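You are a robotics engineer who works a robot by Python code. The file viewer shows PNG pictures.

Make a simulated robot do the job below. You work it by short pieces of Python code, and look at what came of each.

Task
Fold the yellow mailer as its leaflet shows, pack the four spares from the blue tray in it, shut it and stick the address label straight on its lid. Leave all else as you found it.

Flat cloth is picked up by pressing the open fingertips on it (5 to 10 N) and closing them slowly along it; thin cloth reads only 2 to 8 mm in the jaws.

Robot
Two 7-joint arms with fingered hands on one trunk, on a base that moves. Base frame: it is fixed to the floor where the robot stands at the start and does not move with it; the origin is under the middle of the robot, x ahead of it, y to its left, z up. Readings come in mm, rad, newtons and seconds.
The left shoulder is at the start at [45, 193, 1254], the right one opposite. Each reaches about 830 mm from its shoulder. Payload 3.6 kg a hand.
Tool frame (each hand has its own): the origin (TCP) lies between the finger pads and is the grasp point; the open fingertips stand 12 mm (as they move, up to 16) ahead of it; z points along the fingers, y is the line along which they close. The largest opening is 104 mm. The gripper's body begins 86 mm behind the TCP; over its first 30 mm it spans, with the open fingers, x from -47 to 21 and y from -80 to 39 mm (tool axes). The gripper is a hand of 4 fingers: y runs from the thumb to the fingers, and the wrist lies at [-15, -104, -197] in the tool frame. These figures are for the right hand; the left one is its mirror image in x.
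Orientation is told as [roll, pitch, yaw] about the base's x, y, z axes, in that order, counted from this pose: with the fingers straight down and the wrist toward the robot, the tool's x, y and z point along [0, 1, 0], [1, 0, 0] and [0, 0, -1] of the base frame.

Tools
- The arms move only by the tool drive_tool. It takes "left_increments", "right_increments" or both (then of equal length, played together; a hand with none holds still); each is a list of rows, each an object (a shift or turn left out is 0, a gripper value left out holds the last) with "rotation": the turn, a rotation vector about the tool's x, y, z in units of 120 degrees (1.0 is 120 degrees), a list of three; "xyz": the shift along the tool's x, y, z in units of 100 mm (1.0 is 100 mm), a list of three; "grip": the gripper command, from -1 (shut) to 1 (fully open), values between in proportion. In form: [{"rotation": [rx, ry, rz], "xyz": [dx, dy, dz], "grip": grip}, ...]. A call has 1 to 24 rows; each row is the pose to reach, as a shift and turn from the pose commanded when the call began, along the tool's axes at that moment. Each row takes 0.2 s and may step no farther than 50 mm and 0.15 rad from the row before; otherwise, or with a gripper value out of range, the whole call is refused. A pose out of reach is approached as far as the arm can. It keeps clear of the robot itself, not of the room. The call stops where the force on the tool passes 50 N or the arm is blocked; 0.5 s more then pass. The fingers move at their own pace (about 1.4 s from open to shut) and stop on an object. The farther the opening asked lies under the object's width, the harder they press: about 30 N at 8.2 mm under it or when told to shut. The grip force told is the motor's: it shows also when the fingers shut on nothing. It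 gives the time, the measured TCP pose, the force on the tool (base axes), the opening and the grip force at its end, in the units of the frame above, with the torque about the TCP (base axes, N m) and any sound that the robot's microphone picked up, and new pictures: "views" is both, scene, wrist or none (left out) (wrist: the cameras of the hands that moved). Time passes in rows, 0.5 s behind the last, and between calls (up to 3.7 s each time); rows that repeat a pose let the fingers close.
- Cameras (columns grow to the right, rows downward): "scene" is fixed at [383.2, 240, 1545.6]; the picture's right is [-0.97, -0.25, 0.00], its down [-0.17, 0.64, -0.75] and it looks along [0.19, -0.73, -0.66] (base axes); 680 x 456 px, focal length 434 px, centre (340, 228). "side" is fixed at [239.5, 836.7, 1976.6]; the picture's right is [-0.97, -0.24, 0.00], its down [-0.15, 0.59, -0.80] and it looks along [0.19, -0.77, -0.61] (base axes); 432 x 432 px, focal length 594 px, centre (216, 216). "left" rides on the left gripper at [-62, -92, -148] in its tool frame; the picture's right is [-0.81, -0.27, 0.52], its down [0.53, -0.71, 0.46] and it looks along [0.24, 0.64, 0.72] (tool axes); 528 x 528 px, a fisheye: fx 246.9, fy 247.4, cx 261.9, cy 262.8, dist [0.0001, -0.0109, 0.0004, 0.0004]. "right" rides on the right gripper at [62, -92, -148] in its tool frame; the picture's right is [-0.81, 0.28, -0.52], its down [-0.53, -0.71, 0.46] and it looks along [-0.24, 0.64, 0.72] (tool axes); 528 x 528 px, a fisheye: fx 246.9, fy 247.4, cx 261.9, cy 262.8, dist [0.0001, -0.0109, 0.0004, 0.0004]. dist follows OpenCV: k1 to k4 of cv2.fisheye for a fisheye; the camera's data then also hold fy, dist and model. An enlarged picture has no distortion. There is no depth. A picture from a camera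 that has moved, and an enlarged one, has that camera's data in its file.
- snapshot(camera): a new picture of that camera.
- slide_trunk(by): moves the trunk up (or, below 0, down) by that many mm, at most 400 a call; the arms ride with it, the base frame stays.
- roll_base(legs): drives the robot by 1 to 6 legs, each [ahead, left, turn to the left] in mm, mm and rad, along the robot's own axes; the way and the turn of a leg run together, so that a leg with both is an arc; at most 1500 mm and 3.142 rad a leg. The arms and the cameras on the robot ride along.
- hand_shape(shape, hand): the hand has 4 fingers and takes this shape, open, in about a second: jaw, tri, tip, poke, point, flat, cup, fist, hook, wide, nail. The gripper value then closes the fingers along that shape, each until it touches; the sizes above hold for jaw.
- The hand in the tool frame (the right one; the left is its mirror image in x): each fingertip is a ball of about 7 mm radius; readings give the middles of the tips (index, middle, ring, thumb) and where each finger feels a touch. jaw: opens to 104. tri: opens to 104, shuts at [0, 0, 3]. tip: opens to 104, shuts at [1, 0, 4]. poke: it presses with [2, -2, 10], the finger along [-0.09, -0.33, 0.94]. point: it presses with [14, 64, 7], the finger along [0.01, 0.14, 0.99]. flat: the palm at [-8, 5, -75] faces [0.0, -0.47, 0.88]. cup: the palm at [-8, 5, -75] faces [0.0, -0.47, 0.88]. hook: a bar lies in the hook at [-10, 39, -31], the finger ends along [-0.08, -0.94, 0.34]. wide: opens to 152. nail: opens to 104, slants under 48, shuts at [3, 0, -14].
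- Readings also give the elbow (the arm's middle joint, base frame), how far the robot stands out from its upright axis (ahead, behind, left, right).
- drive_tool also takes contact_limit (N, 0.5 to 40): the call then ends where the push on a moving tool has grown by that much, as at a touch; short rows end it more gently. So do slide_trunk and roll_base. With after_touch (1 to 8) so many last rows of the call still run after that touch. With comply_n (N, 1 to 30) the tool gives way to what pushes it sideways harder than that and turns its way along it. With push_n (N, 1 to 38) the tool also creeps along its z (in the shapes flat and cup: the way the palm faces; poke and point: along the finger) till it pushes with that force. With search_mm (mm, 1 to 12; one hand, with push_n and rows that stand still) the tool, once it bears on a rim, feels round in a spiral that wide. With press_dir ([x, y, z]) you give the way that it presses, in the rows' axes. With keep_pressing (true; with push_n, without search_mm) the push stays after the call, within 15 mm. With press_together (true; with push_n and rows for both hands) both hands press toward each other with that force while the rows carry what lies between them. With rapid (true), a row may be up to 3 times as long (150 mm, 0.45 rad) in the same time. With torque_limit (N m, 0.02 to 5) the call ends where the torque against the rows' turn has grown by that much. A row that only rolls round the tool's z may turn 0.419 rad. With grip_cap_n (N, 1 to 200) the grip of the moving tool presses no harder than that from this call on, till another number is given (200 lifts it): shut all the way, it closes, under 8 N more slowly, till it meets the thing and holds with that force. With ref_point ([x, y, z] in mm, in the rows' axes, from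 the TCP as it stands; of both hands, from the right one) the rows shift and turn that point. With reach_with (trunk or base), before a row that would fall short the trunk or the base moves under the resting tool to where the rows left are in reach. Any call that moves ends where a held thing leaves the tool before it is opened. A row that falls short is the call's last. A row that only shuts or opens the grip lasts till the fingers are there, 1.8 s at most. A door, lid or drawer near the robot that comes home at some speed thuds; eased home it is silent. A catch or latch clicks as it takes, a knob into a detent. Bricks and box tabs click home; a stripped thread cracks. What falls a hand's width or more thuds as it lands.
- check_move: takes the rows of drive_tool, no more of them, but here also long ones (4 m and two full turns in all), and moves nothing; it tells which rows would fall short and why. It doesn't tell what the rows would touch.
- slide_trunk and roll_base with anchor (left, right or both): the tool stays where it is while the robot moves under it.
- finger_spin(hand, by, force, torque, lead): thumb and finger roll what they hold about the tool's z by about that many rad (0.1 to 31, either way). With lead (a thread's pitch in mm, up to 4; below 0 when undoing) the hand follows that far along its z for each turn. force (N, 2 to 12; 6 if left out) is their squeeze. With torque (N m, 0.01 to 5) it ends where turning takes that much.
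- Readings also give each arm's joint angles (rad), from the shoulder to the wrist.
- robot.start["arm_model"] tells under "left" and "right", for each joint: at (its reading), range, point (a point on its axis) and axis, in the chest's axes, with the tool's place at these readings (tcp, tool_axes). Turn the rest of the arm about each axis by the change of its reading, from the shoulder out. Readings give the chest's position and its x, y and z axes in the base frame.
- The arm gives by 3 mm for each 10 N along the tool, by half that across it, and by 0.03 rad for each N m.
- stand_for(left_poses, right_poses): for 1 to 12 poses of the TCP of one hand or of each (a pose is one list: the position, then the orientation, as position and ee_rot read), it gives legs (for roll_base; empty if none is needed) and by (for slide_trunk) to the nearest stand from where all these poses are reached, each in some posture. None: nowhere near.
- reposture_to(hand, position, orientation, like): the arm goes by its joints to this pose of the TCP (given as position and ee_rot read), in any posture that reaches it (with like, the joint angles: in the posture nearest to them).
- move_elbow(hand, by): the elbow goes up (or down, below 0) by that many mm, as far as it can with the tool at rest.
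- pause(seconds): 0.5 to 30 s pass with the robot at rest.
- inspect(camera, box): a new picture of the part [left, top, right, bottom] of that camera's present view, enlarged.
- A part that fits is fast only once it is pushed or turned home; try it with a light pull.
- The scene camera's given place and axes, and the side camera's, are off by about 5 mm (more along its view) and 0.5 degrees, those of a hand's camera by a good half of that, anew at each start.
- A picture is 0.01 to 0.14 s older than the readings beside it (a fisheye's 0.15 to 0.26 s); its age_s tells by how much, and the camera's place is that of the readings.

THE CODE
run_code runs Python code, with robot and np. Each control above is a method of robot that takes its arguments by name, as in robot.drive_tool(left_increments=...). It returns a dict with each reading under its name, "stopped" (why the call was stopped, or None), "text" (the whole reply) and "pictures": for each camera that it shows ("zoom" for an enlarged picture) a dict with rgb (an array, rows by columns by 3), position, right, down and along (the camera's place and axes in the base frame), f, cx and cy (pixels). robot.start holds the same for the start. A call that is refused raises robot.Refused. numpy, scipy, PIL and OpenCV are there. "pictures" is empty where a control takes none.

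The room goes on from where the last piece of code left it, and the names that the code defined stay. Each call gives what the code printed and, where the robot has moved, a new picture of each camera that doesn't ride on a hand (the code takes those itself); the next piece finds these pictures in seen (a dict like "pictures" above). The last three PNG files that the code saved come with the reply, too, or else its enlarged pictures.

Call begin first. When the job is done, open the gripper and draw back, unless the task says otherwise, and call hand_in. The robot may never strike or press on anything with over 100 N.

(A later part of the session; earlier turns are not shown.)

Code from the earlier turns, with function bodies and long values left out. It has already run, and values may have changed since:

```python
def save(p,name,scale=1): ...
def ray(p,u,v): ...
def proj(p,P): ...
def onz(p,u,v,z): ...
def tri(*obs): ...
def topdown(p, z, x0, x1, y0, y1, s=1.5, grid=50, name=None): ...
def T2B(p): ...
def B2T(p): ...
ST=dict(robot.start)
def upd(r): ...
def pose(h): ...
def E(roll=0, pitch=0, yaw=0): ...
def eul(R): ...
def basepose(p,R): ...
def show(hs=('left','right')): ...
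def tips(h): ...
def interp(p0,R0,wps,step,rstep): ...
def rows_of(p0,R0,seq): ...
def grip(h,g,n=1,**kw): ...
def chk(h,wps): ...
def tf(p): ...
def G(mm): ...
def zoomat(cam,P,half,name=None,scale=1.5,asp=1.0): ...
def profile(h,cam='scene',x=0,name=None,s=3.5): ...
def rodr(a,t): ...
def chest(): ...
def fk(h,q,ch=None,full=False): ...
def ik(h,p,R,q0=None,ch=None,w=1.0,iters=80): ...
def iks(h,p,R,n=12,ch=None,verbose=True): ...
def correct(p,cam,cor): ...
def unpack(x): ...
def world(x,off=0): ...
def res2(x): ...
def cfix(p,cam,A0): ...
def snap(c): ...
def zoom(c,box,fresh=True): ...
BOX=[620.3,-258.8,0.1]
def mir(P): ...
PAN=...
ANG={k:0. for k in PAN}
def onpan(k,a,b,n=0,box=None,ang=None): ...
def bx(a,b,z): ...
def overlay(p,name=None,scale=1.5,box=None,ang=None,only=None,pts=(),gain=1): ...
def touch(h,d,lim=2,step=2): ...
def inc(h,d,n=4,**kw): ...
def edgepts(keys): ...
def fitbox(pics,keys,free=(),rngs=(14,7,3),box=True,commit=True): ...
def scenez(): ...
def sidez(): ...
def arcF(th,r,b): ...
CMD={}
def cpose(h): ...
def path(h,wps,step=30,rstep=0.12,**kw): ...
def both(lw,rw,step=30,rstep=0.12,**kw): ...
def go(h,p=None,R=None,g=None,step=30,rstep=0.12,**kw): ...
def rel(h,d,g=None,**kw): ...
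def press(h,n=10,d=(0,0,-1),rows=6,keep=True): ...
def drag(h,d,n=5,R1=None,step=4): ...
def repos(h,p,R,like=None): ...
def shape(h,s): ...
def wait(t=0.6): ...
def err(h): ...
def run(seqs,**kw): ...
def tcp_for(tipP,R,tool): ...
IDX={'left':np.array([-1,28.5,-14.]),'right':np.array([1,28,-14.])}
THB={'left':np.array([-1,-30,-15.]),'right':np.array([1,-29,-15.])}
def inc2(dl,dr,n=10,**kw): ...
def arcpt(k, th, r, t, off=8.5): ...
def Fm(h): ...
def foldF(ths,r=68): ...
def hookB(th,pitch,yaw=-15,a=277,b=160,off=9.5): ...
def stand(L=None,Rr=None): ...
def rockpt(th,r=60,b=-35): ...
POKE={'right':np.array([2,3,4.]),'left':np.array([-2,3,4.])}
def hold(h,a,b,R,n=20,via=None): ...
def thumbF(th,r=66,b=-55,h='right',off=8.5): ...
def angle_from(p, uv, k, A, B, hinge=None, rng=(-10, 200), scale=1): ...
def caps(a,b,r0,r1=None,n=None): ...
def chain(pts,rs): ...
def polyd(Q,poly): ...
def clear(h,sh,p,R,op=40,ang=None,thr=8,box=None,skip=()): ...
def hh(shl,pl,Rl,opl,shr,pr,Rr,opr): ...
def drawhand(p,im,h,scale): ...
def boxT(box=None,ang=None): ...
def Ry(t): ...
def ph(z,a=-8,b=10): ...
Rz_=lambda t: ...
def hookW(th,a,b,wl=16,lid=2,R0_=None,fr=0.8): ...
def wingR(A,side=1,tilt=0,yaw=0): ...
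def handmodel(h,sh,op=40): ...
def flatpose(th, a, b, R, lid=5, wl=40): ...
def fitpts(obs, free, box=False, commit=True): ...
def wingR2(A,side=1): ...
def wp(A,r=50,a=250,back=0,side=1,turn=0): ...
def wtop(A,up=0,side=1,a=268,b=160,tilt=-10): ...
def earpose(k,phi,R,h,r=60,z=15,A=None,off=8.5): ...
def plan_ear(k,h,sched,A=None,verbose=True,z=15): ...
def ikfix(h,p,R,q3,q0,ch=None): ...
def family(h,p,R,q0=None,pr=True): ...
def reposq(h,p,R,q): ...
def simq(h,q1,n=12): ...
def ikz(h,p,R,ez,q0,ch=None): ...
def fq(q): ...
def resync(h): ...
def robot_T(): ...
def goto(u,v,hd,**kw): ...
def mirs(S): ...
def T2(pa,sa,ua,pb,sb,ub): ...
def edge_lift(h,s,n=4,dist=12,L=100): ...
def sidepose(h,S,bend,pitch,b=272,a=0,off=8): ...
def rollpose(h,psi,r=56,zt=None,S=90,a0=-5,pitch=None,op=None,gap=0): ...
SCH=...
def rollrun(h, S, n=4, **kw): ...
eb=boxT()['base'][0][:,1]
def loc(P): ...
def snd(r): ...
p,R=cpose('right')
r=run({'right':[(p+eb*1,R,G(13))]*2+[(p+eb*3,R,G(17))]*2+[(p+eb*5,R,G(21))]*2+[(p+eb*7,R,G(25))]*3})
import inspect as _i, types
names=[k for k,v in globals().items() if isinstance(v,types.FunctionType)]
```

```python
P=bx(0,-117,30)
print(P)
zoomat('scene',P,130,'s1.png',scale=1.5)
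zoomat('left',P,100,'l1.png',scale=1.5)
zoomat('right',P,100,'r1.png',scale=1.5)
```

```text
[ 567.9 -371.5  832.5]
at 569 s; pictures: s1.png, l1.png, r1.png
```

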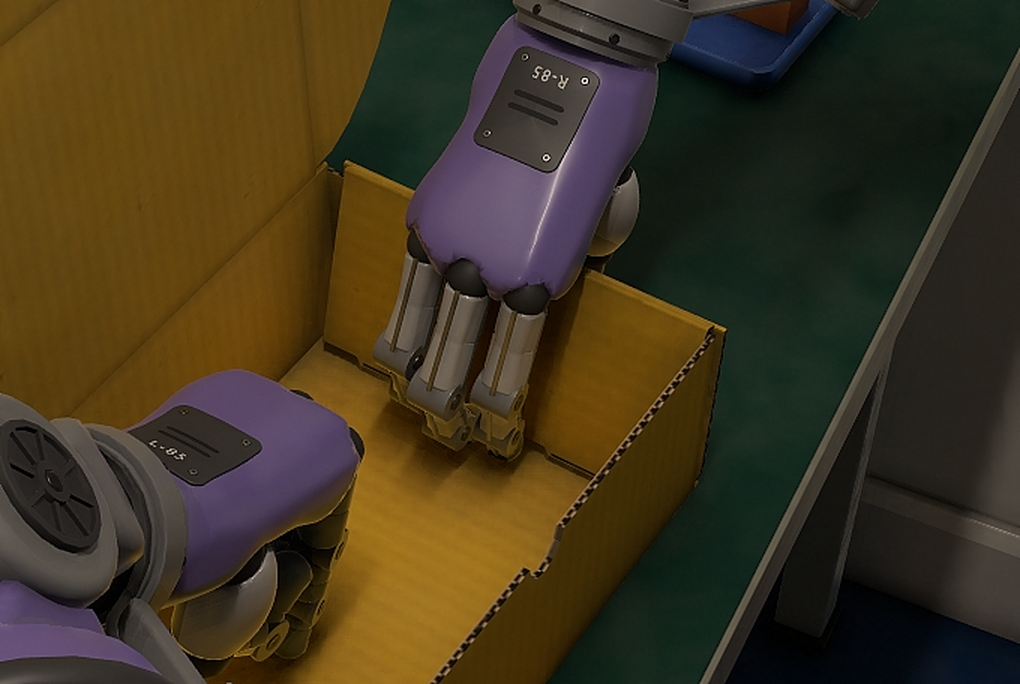

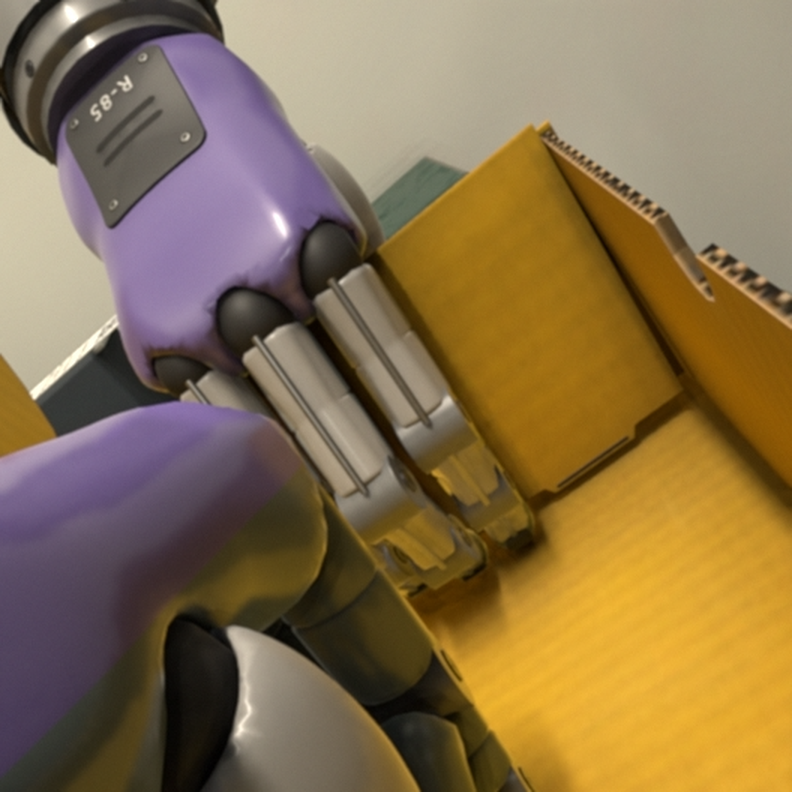

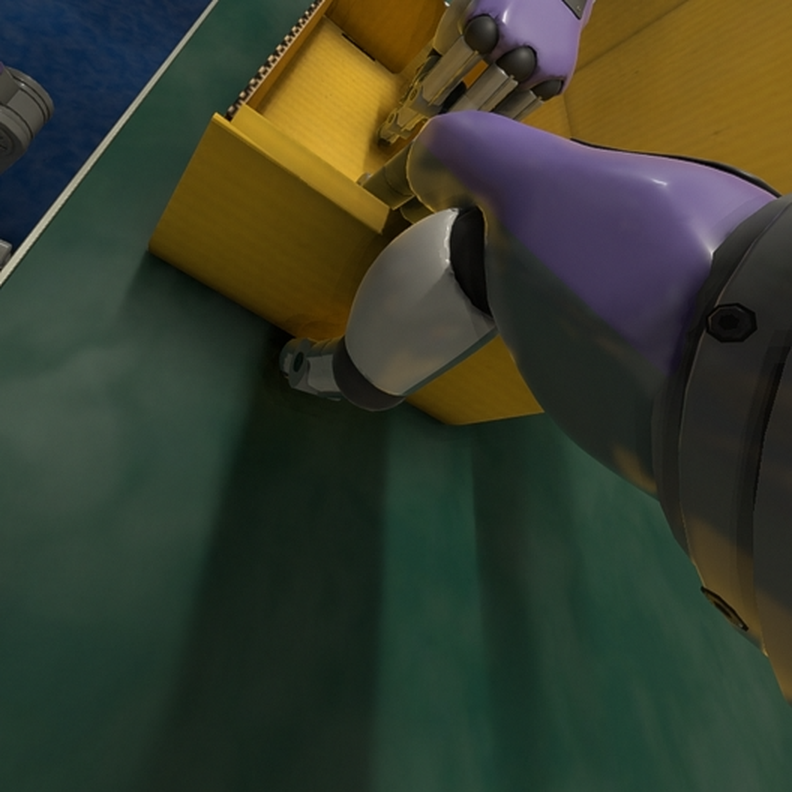

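```python
print(POKE, THB, IDX)
print('cmd',cpose('right')[0],'meas',pose('right')[0], loc(pose('right')[0]))
rel('right',[0,0,14],step=4); resync('right'); show('right')
R=E(0,0,90+BOX[2])
go('right',bx(22,-118,26),R,step=6); show('right'); print(loc(pose('right')[0]))
for roll in (0,15,-15,25,-25):
  for pitch in (-14,-30):
    Rl=E(roll,pitch,-97); pl=tcp_for(bx(-55,-117,87),Rl,POKE['left'])
    print(roll,pitch,hh('poke',pl,Rl,0,'jaw',pose('right')[0],R,8), clear('left','poke',pl,Rl,0), np.round(Rl[:,2],2))
```

```text
{'right': array([2.6, 0.1, 3.2]), 'left': array([-1.5,  0.6,  3.5])} {'left': array([ -1., -30., -15.]), 'right': array([  1.3, -31.6, -14.9])} {'left': array([ -1. ,  28.5, -14. ]), 'right': array([  1.,  28., -14.])}
cmd [ 562.9 -369.7  814.6] meas [ 561.5 -370.3  813.8] [  -6.5 -116.6   11.3]
right p [ 562.7 -368.6  824.7] eul [ 0.2 -0.1 83.8] F [0.1 1.  0.1] open 26.6 gF 0.1 jaw q [0.73, 1.0, -0.57, 2.04, -1.7, 1.16, 2.32]
right p [ 589.6 -375.   828.1] eul [-0.2  0.1 82.9] F [ 0.2  1.3 -0.1] open 27.9 gF 0.2 jaw q [0.81, 0.96, -0.57, 1.95, -1.68, 1.2, 2.29]
[  22.  -117.9   25.6]
0 -14 16 {'itip-eFR': 5, 'itip-SR': 1, 'itip-TR': 1, 'itip-IR': 1} [-0.  -0.2 -1. ]
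0 -30 17 {'itip-eFR': 5, 'itip-SR': 2, 'itip-TR': 1, 'itip-IR': 2} [-0.1 -0.5 -0.9]
15 -14 29 {'itip-eFR': 5, 'itip-SR': 1, 'itip-TR': 0, 'itip-IR': 1} [ 0.2 -0.3 -0.9]
15 -30 31 {'itip-eFR': 5, 'itip-SR': 2, 'itip-TR': 1, 'itip-IR': 2} [ 0.2 -0.5 -0.8]
-15 -14 -1 {'itip-eFR': 5, 'itip-SR': 1, 'itip-TR': 1, 'itip-IR': 1} [-0.3 -0.2 -0.9]
-15 -30 3 {'itip-eFR': 6, 'itip-SR': 2, 'itip-TR': 1, 'itip-IR': 2} [-0.3 -0.5 -0.8]
25 -14 38 {'itip-eFR': 5, 'itip-SR': 1, 'itip-TR': 0, 'itip-IR': 1} [ 0.4 -0.3 -0.9]
25 -30 40 {'itip-eFR': 5, 'itip-SR': 2, 'itip-TR': 1, 'itip-IR': 2} [ 0.4 -0.5 -0.8]
-25 -14 -14 {'itip-eFR': 5, 'itip-SR': 2, 'itip-TR': 1, 'itip-IR': 1} [-0.5 -0.2 -0.9]
-25 -30 -8 {'wrist-lid': 6, 'itip-eFR': 6, 'itip-SR': 2, 'itip-TR': 1, 'itip-IR': 2} [-0.5 -0.4 -0.8]
at 572 s; pictures: scene, side
```

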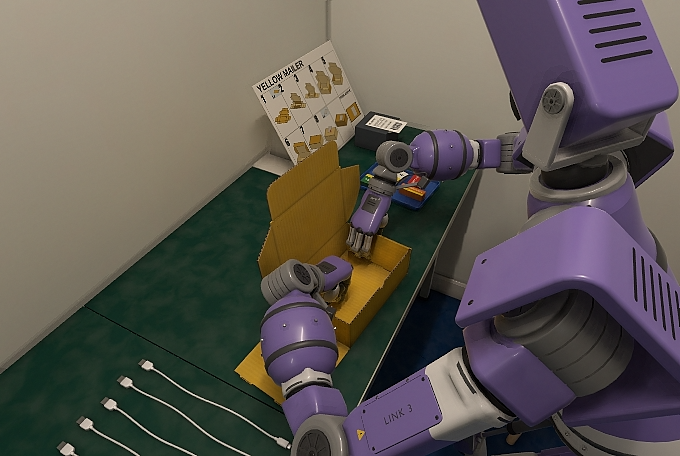

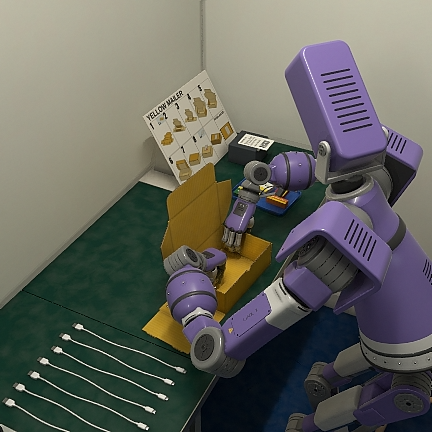

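```python
r=grip('right',-1,n=3,grip_cap_n=20); snd(r); show('right'); print([loc(t) for t in tips('right')] if tips('right') is not None else None)
zoomat('left',bx(-42,-117,8),45,'l1.png',scale=1.7)
zoomat('scene',bx(-55,-117,40),60,'s1.png',scale=1.5)
zoomat('right',bx(-70,-120,72),35,'r1.png',scale=1.5)
```

```text
sounds: []
right p [ 588.5 -378.9  827.8] eul [-0.2  0.5 82.7] F [-1.4 -8.3  0.8] open 15.1 gF 20.0 jaw q [0.8, 0.97, -0.57, 1.95, -1.68, 1.2, 2.29]
[array([  15.4, -110.3,   23.3]), array([  32.1, -108.8,   23.8]), array([  48.7, -108.5,   26.8]), array([  20.7, -128.8,   24.1])]
at 574 s; pictures: scene, side, l1.png, s1.png, r1.png
```

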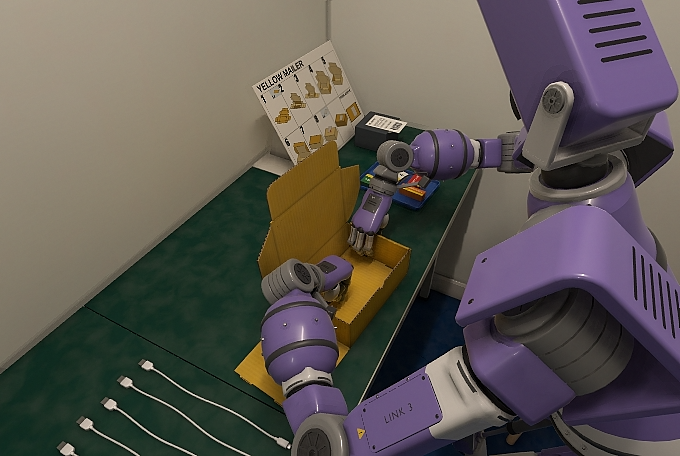

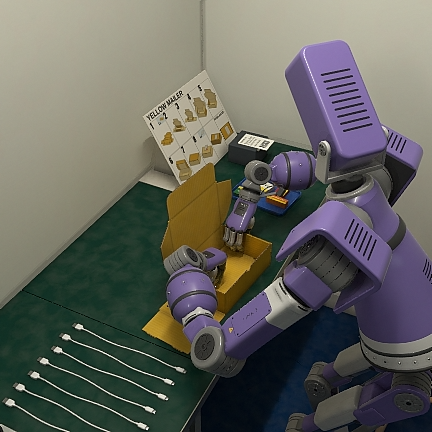

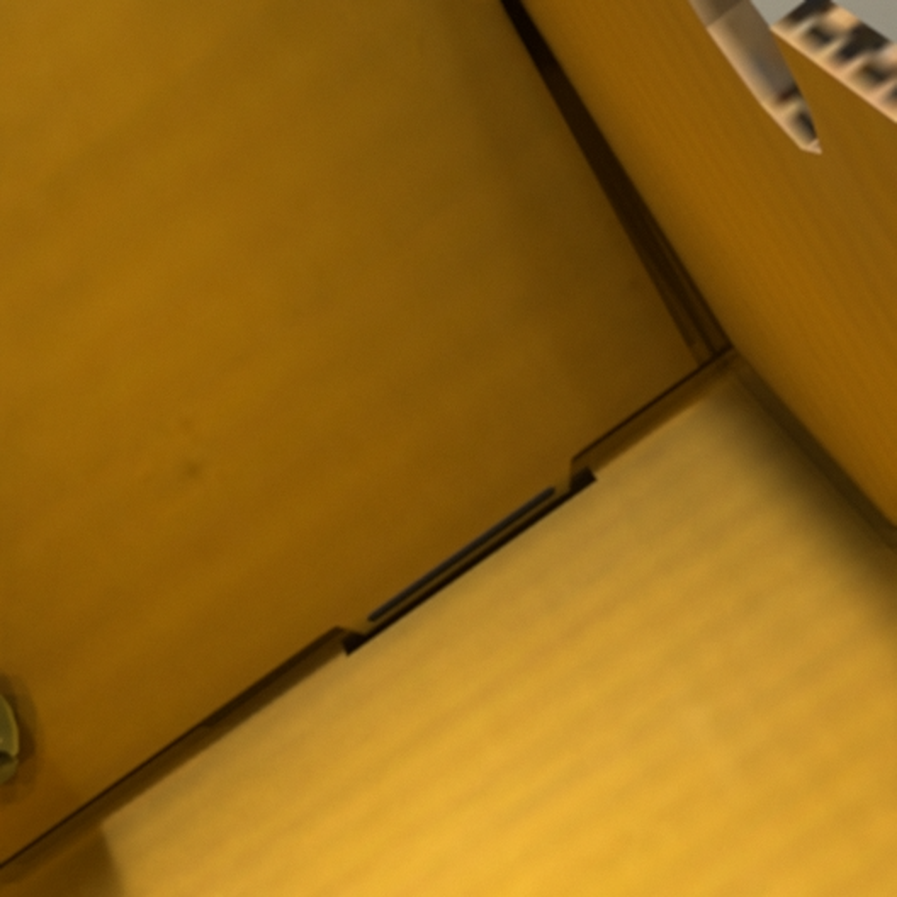

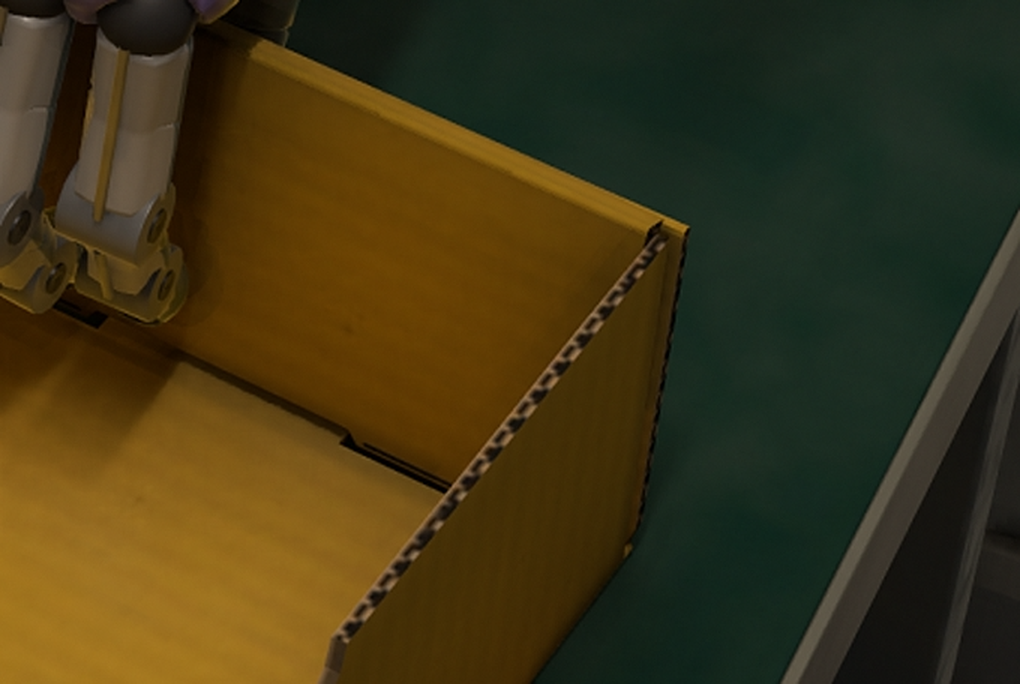

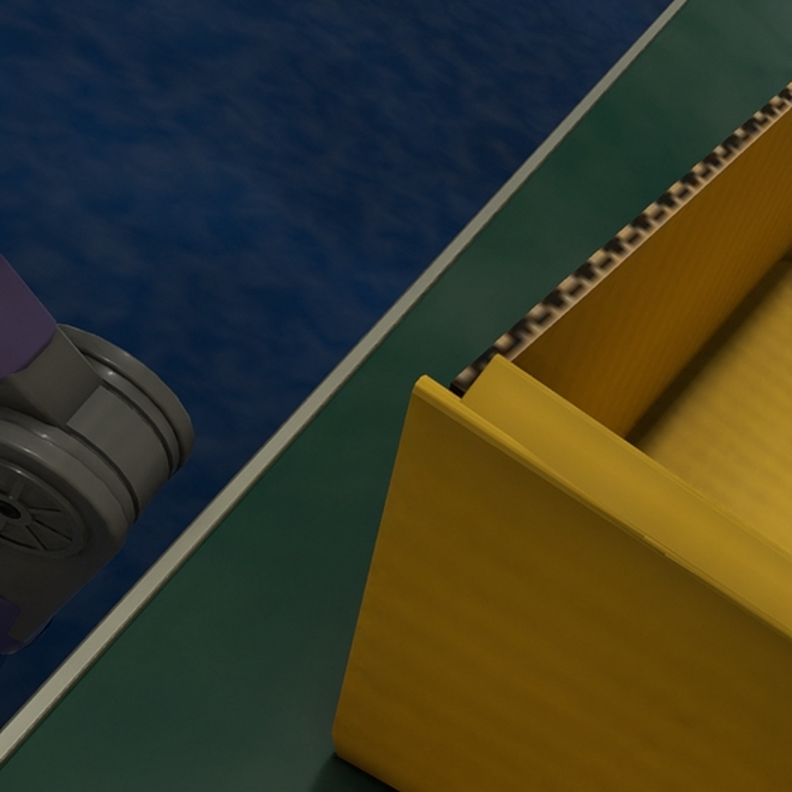

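```python
rel('left',[0,0,12],step=4); resync('left')
Rl=E(15,-20,-97)
p1=tcp_for(bx(-20,0,110),Rl,POKE['left']); p2=tcp_for(bx(-50,-117.5,105),Rl,POKE['left']); p3=tcp_for(bx(-50,-117.5,92),Rl,POKE['left'])
wl=[(cpose('left')[0]+[0,0,60],cpose('left')[1]),(p1,Rl),(p2,Rl),(p3,Rl)]
print(chk('left',wl))
for p,R in wl: print(clear('left','poke',p,R,0), hh('poke',p,R,0,'jaw',*pose('right'),10))
```

```text
every row is in reach
left fingertips at the last pose, as now bent (base frame): [[424.0, -471.0, 894.0], [428.0, -450.0, 941.0], [444.0, -448.0, 951.0], [415.0, -449.0, 932.0]]
{} 66
{} 71
{} 29
{'itip-SR': 6, 'itip-TR': 6, 'itip-IR': 6} 26
at 576 s; pictures: scene, side
```

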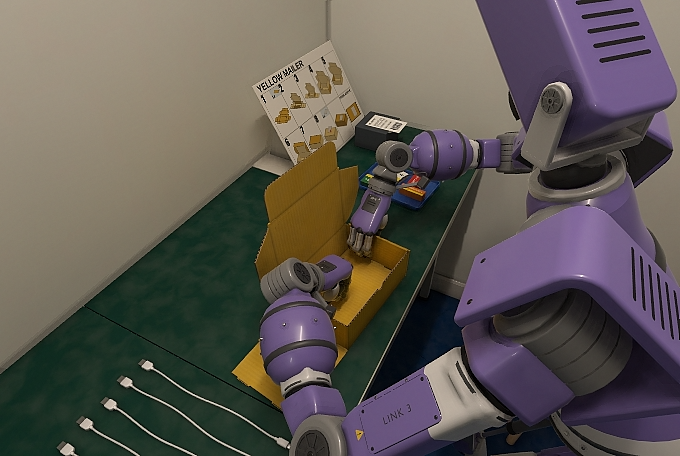

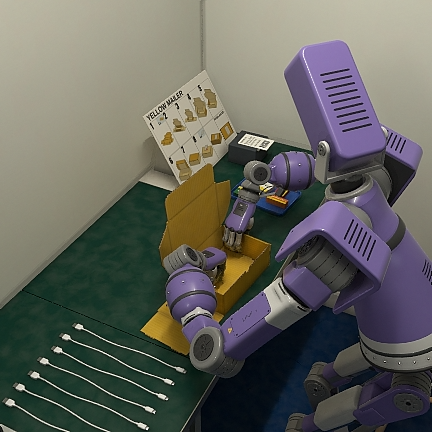

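```python
path('left',wl[:3]); show()
pics=[scenez(),snap('left'),snap('right')]
fitbox(pics,['base','F','SR','B'],free=('F','B','SR'),commit=False)
overlay(pics[0],'s1.png',scale=1.5)
```

```text
left p [ 518.6 -366.1  911.1] eul [ 15.1 -19.7 -96.8] F [ 0.2  0.5 -0.5] open 0.1 gF 0.1 poke q [1.01, 0.26, -1.05, 2.11, -2.31, 1.07, 2.72]
right p [ 590.4 -375.7  828.5] eul [ 0.   0.1 83. ] F [-0.2 -0.5  0.3] open 12.0 gF 20.3 jaw q [0.8, 0.96, -0.57, 1.95, -1.68, 1.2, 2.29]
fit [ 587.  -250.1   -7.3   87.    83.8   89. ] n [7, 29, 20] rms 0.9
at 579 s; pictures: scene, side, s1.png
```

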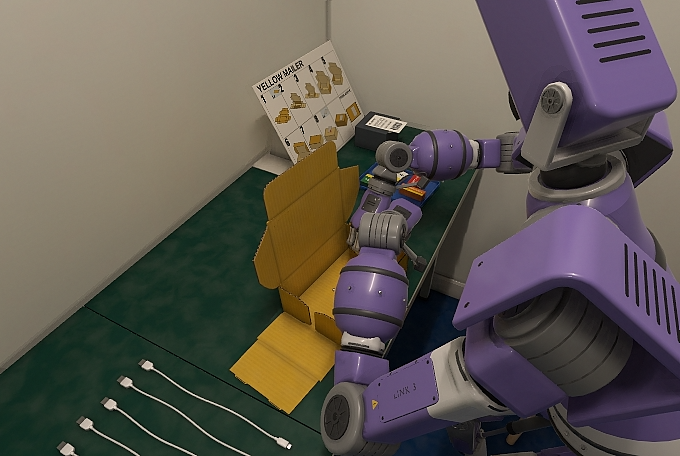

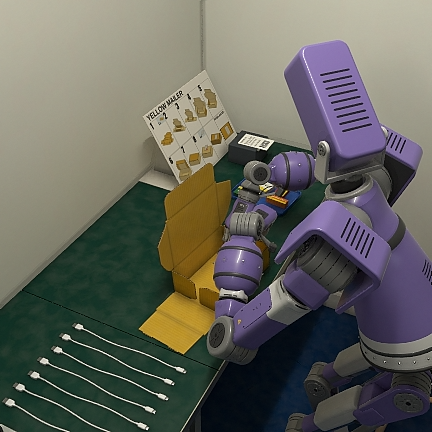

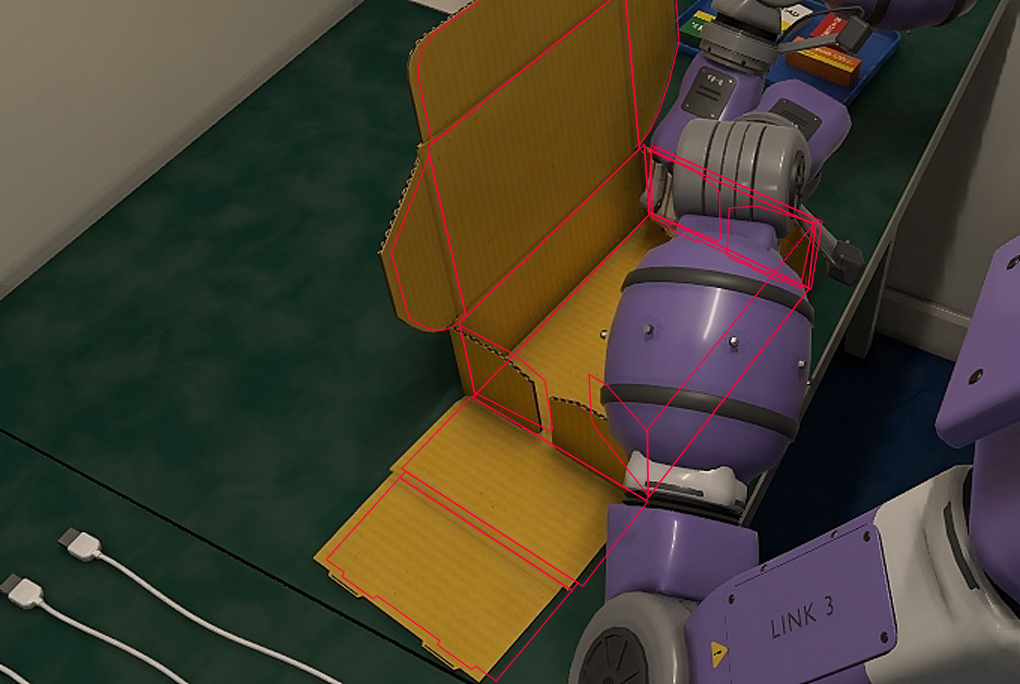

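```python
fitbox(pics,['base','SL','IL','SR','lid','tuck'],free=('B','SR'),commit=True)
overlay(pics[0],'s1.png',scale=1.5)
z=zoomat('right',bx(-55,-118,70),60); overlay(z,'r1.png',scale=1.5,only=['SR','TR','F'])
print([loc(t) for t in tips('right')],[loc(t) for t in tips('left')])
```

```text
fit [ 587.1 -250.3   -7.6   85.2   89.3] n [44, 27, 12] rms 0.81
[array([  15., -110.,   23.]), array([  31.1, -111. ,   24.3]), array([  46.7, -110.6,   27.1]), array([  19.1, -129.6,   23.7])] [array([ -54.6, -123.5,  104.9]), array([ -57.9, -104.1,  151.3]), array([-42.8, -96.9, 161.6]), array([ -69.4, -108.7,  143.4])]
at 579 s; pictures: s1.png, r1.png
```

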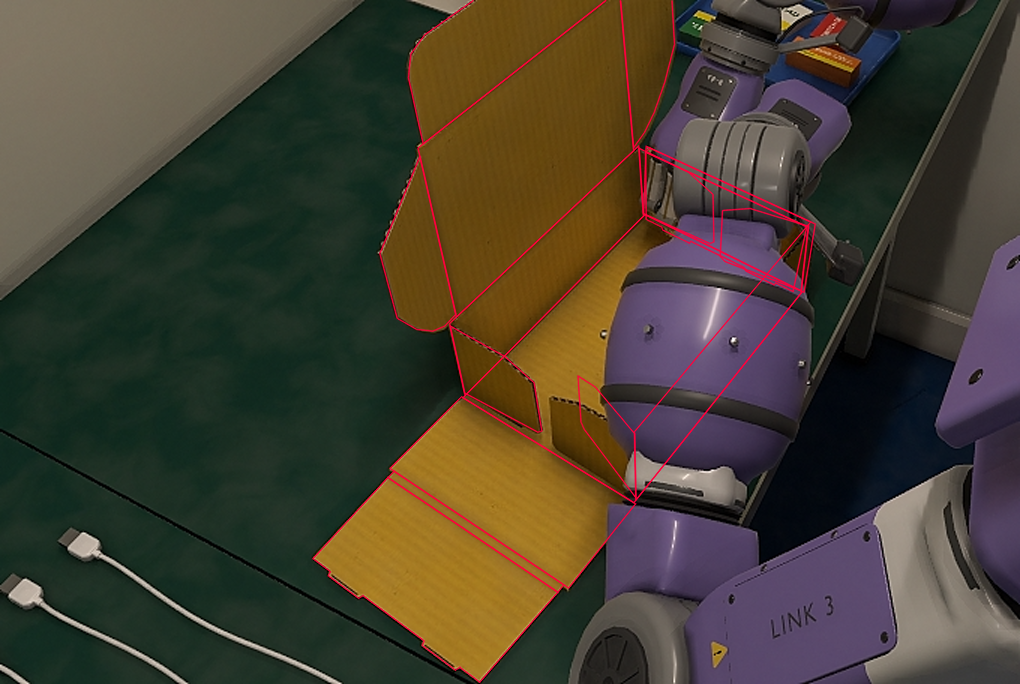

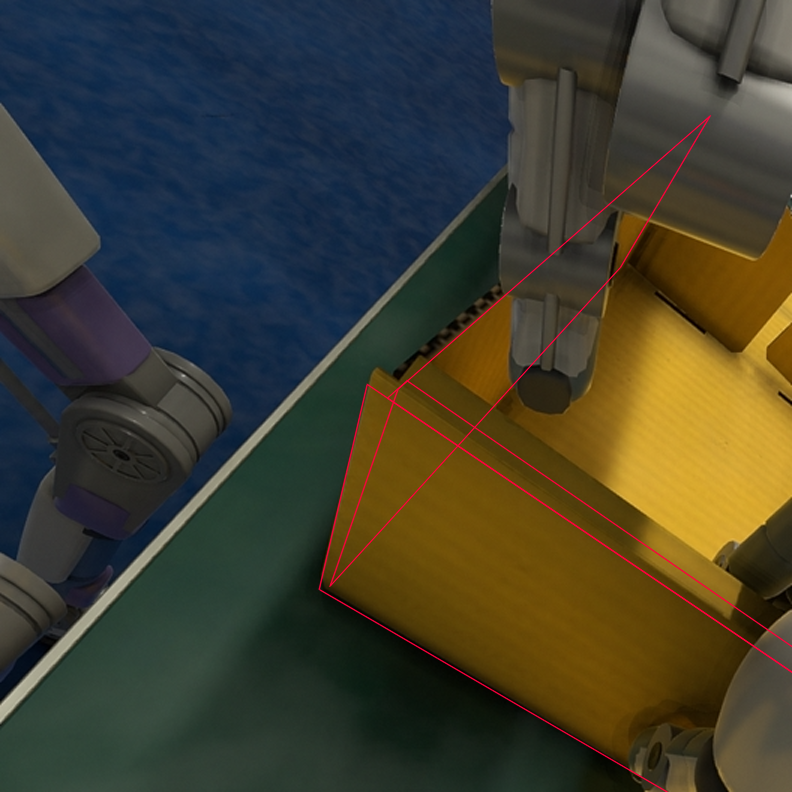

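```python
go('left',tcp_for(bx(-48,-117.5,93),Rl,POKE['left']),Rl,step=6)
r=touch('left',[0,0,-12],lim=2,step=1.5); snd(r); show('left'); print(loc(tips('left')[0]))
z=zoomat('right',bx(-55,-118,70),40,'r0.png',scale=1.2)
r=press('left',25,rows=12); snd(r); show(); print(loc(tips('left')[0]))
z=zoomat('right',bx(-55,-118,70),40,'r1.png',scale=1.2)
zoomat('left',bx(-42,-117,8),60,'l1.png',scale=1.2)
```

```text
STOPPED: stopped in row 6 (left hand): the force on the tool changed by as much as was asked; the commanded pose now li
  sounds: []
left p [ 524.6 -358.7  893.3] eul [ 15.1 -19.7 -96.8] F [0.6 0.8 1.5] open 0.1 gF 0.1 poke q [0.98, 0.28, -1.04, 2.08, -2.29, 1.02, 2.66]
[ -49.  -117.5   87.5]
  sounds: []
left p [ 524.2 -359.2  857.9] eul [ 15.2 -20.2 -97.2] F [-1.3  2.6 21.3] open 0.1 gF 0.1 poke q [0.93, 0.3, -1.06, 2.01, -2.29, 0.93, 2.56]
right p [ 588.5 -374.9  828.6] eul [ 0.   0.3 82.8] F [-1.1  0.5  0.5] open 11.0 gF 20.1 jaw q [0.8, 0.96, -0.57, 1.95, -1.68, 1.2, 2.29]
[ -49.3 -118.1   52.1]
at 585 s; pictures: scene, side, r0.png, r1.png, l1.png
```

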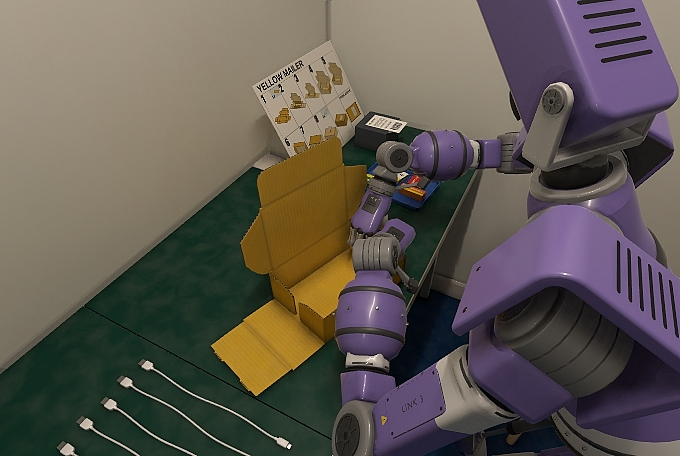

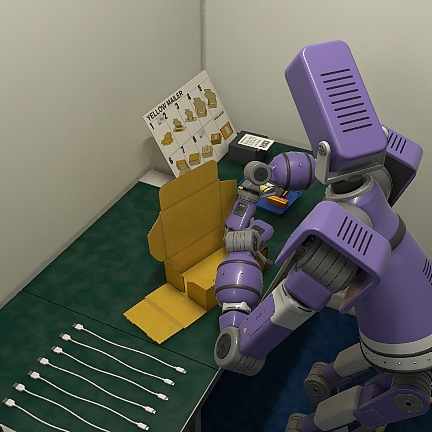

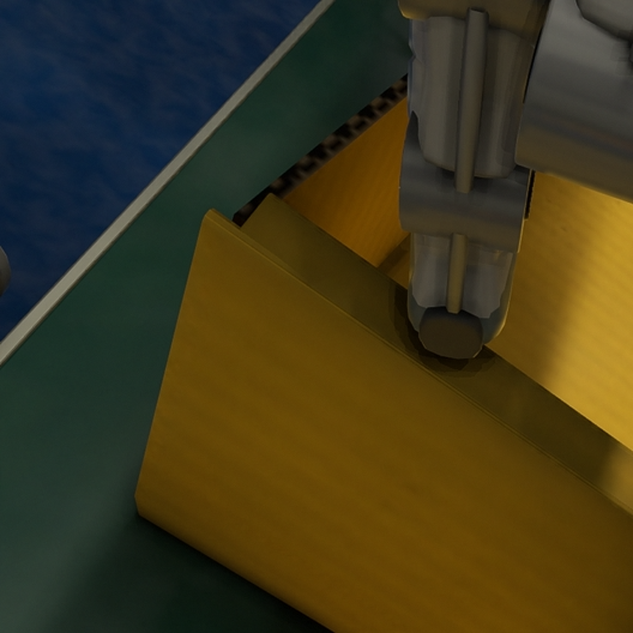

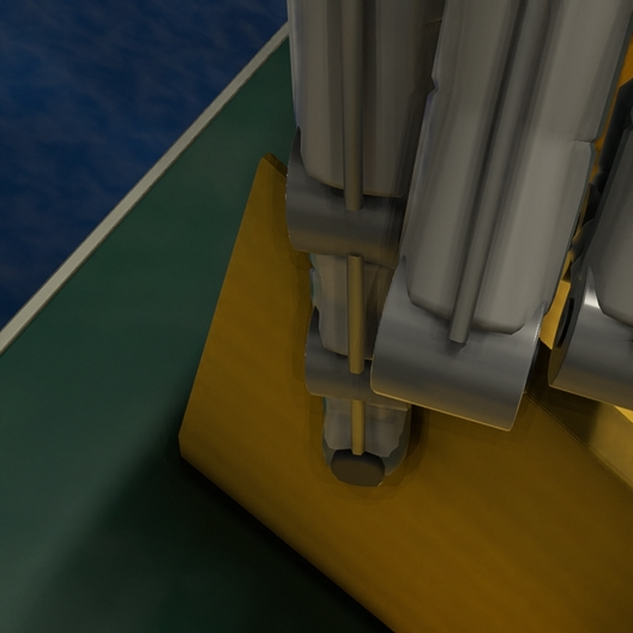

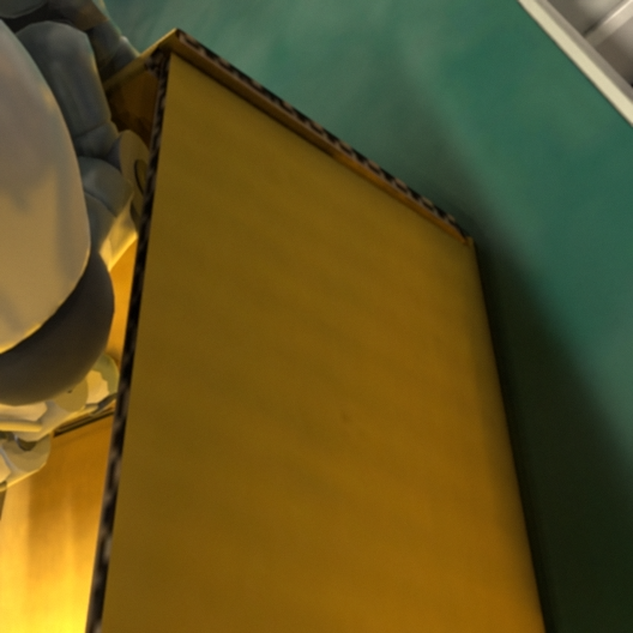

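```python
print(ST['left_touch'], ST['right_touch'])
pics=[scenez(),snap('left'),snap('right')]
BOX[:]=[612,-258,-18]
fitbox(pics,['base','SL','IL','SR'],free=(),rngs=(25,14,7,3),commit=True)
overlay(pics[0],'s1.png',scale=1.5); save(pics[1],'l1.png',1.5); save(pics[2],'r1.png',1.5)
print([loc(t) for t in tips('right')],[loc(t) for t in tips('left')])
```

```text
[[-1.8, -0.6, -15.9], [9.6, -1.0, -25.9], None, [-5.9, -6.0, -29.9]] [[6.6, 10.4, 2.5], [-10.0, 6.5, 0.7], None, [-0.3, -1.0, 2.5]]
fit [ 605.9 -251.   -17.8] n [41, 14, 9] rms 0.99
[array([  14.5, -110.6,   23. ]), array([  30.4, -108.6,   25.3]), array([  45. , -106.9,   27.6]), array([  22.2, -129.1,   24.4])] [array([ -45.6, -130.1,   52.1]), array([ -52.7, -109.6,   99.8]), array([-39.9, -99.4, 108.2]), array([ -63.7, -114.7,   90.6])]
at 585 s; pictures: s1.png, l1.png, r1.png
```

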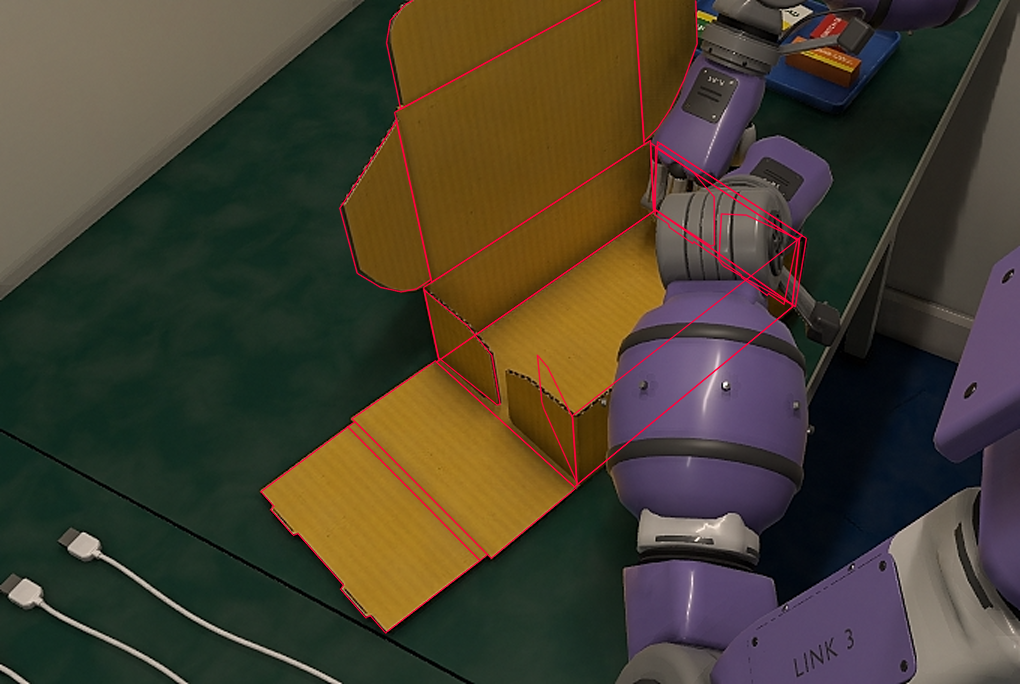

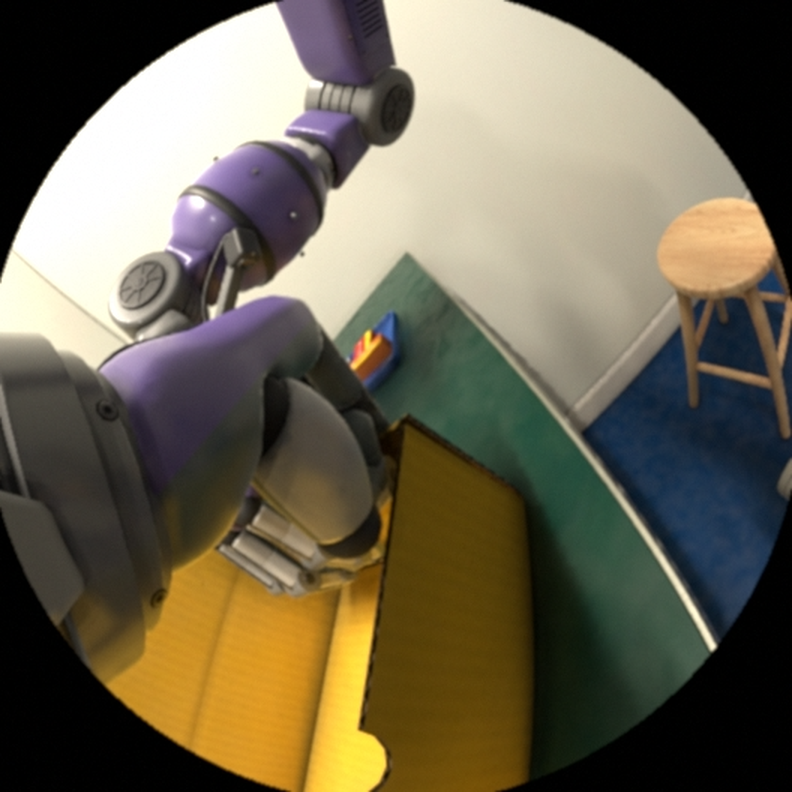

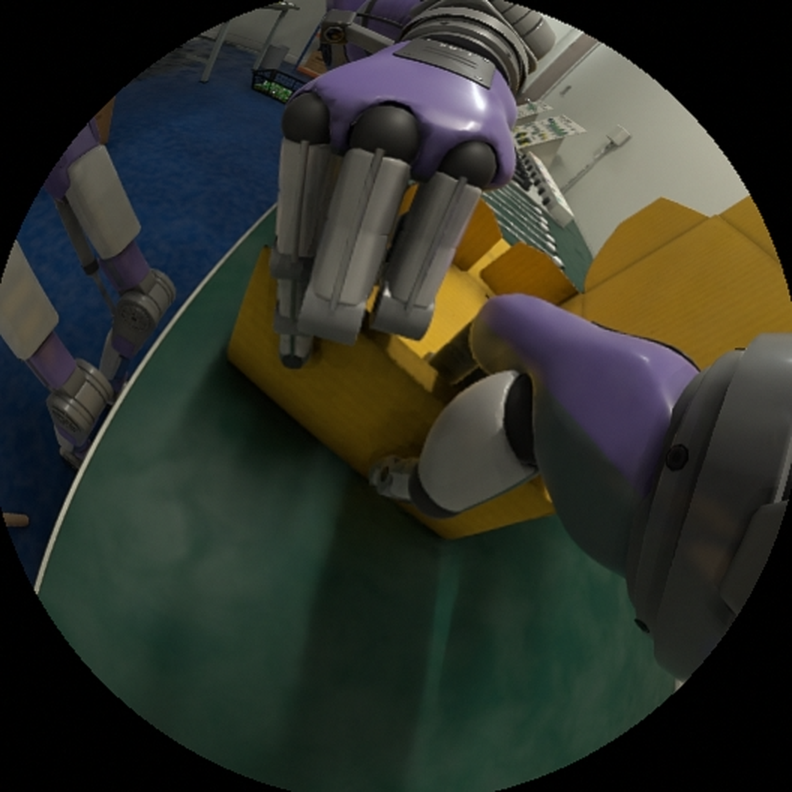

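```python
r=press('left',35,rows=12,keep=False); snd(r); show(); print(r['text'][-900:])
zoomat('left',bx(-72,-118,70),30,'l1.png',scale=1.2)
```

```text
sounds: []
left p [ 524.  -360.4  857.5] eul [ 15.5 -20.3 -97.3] F [ 0.8  2.4 34.4] open 0.1 gF 0.1 poke q [0.93, 0.29, -1.06, 2.0, -2.28, 0.93, 2.55]
right p [ 588.3 -375.   828.6] eul [-0.1  0.3 82.8] F [-0.7  0.7 -0.3] open 11.0 gF 19.8 jaw q [0.8, 0.96, -0.57, 1.95, -1.68, 1.2, 2.29]
553]
left_elbow: [398.6, -28.3, 922.9]
right_position: [490.8, -495.8, 828.6]
right_ee_rot: [-0.001, 0.005, 1.222]
right_contact_force: [-0.5, 0.8, -0.3]
right_mean force: [-0.93, 0.69, 0.08]
right_wrist_torque: [0.0, 0.03, -0.05]
right_opening: 11.0
right_gripper_force: 19.8
right_shape: jaw
right_fingertips: [[4.3, 13.8, 3.0], [-11.7, 12.8, 0.7], [-27.0, 11.2, -1.4], [0.1, -5.8, 1.7]]
right_touch: [[6.8, 10.6, 2.5], [-9.7, 6.6, 1.1], -, [-0.2, -1.2, 2.3]]
right_joint angles: [0.801, 0.962, -0.571, 1.953, -1.684, 1.199, 2.29]
right_elbow: [198.7, -698.7, 1019.5]
left joints allow a turn about the tool's z of: [4.363, -0.524]
trunk travel left (down, up): [-423.0, 113.0]
robot x, y, heading: [134.4, -241.7, -0.191]
stands out: [454.0, 260.0, 325.0, 518.0]
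chest position: [178.8, -248.0, 1200.2]
chest axes: [[0.8809, -0.1732, -0.4404], [0.1926, 0.9813, -0.0007], [0.4323, -0.0842, 0.8978]]
at 587 s; pictures: scene, side, l1.png
```

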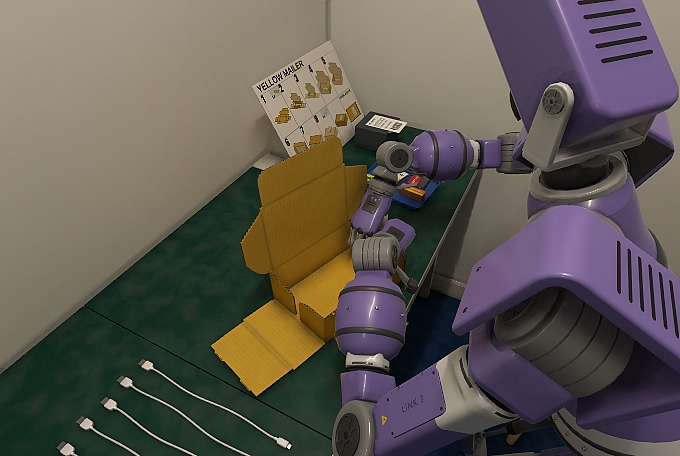

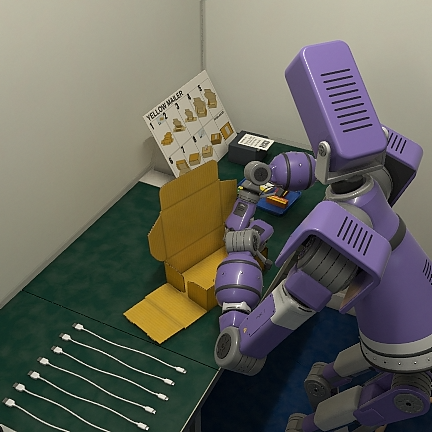

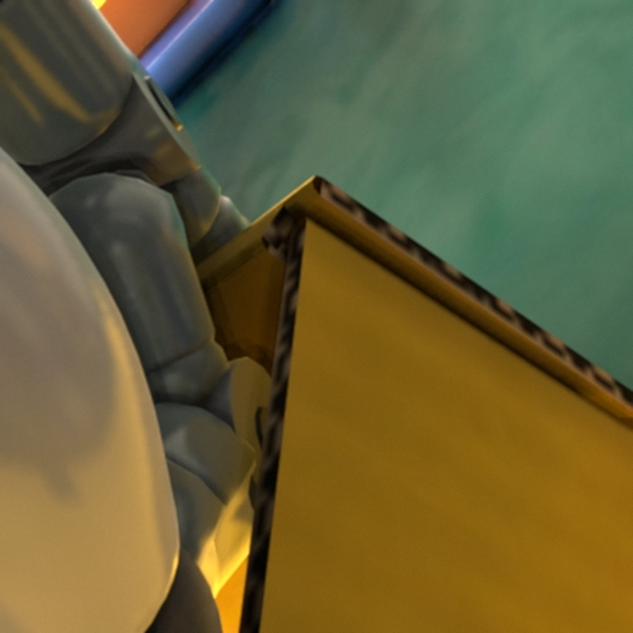

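```python
z=zoomat('left',bx(-75,-118,76),16,'l0.png',scale=1.5); overlay(z,'l0.png',scale=1.5,only=['SR','TR','IR','F'])
print('cam',loc(z['position']))
rel('left',[0,0,50],step=8); resync('left'); show()
print({k:PAN[k][2] for k in ('SR','TR','IR','eFR','eBR','F')})
z=zoomat('left',bx(-75,-118,76),16,'l1.png',scale=1.5)
print('cam',loc(z['position']))
```

```text
cam [-163.1  -23.   140.4]
left p [ 525.9 -358.   890.7] eul [ 15.1 -19.7 -96.8] F [-0.3 -0.1  0.1] open 0.1 gF 0.1 poke q [0.97, 0.28, -1.04, 2.08, -2.29, 1.03, 2.64]
right p [ 589.5 -375.4  829.4] eul [-0.   0.2 82.8] F [ 0.  -0.1 -0.3] open 11.0 gF 19.9 jaw q [0.8, 0.96, -0.57, 1.95, -1.68, 1.2, 2.29]
{'SR': [(-80.5, -123), (-80.5, -201.5), (80.5, -201.5), (80.5, -123)], 'TR': [(-76.5, -201.5), (-76.5, -208), (76.5, -208), (76.5, -201.5)], 'IR': [(-76.5, -208), (-73.5, -284.3), (-57, -284.3), (-56, -287.3), (-28, -287.3), (-27, -284.3), (27, -284.3), (28, -287.3), (56, -287.3), (57, -284.3), (73.5, -284.3), (76.5, -208)], 'eFR': [(-82, -120.5), (-82, -191), (-86, -195.3), (-139, -195.3), (-152, -171), (-155.5, -120.5)], 'eBR': [(82, -120.5), (82, -191), (86, -195.3), (139, -195.3), (152, -171), (155.5, -120.5)], 'F': [(-79, -120.5), (-157.5, -120.5), (-157.5, 120.5), (-79, 120.5)]}
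cam [-162.2  -22.5  174. ]
at 590 s; pictures: scene, side, l0.png, l1.png
```

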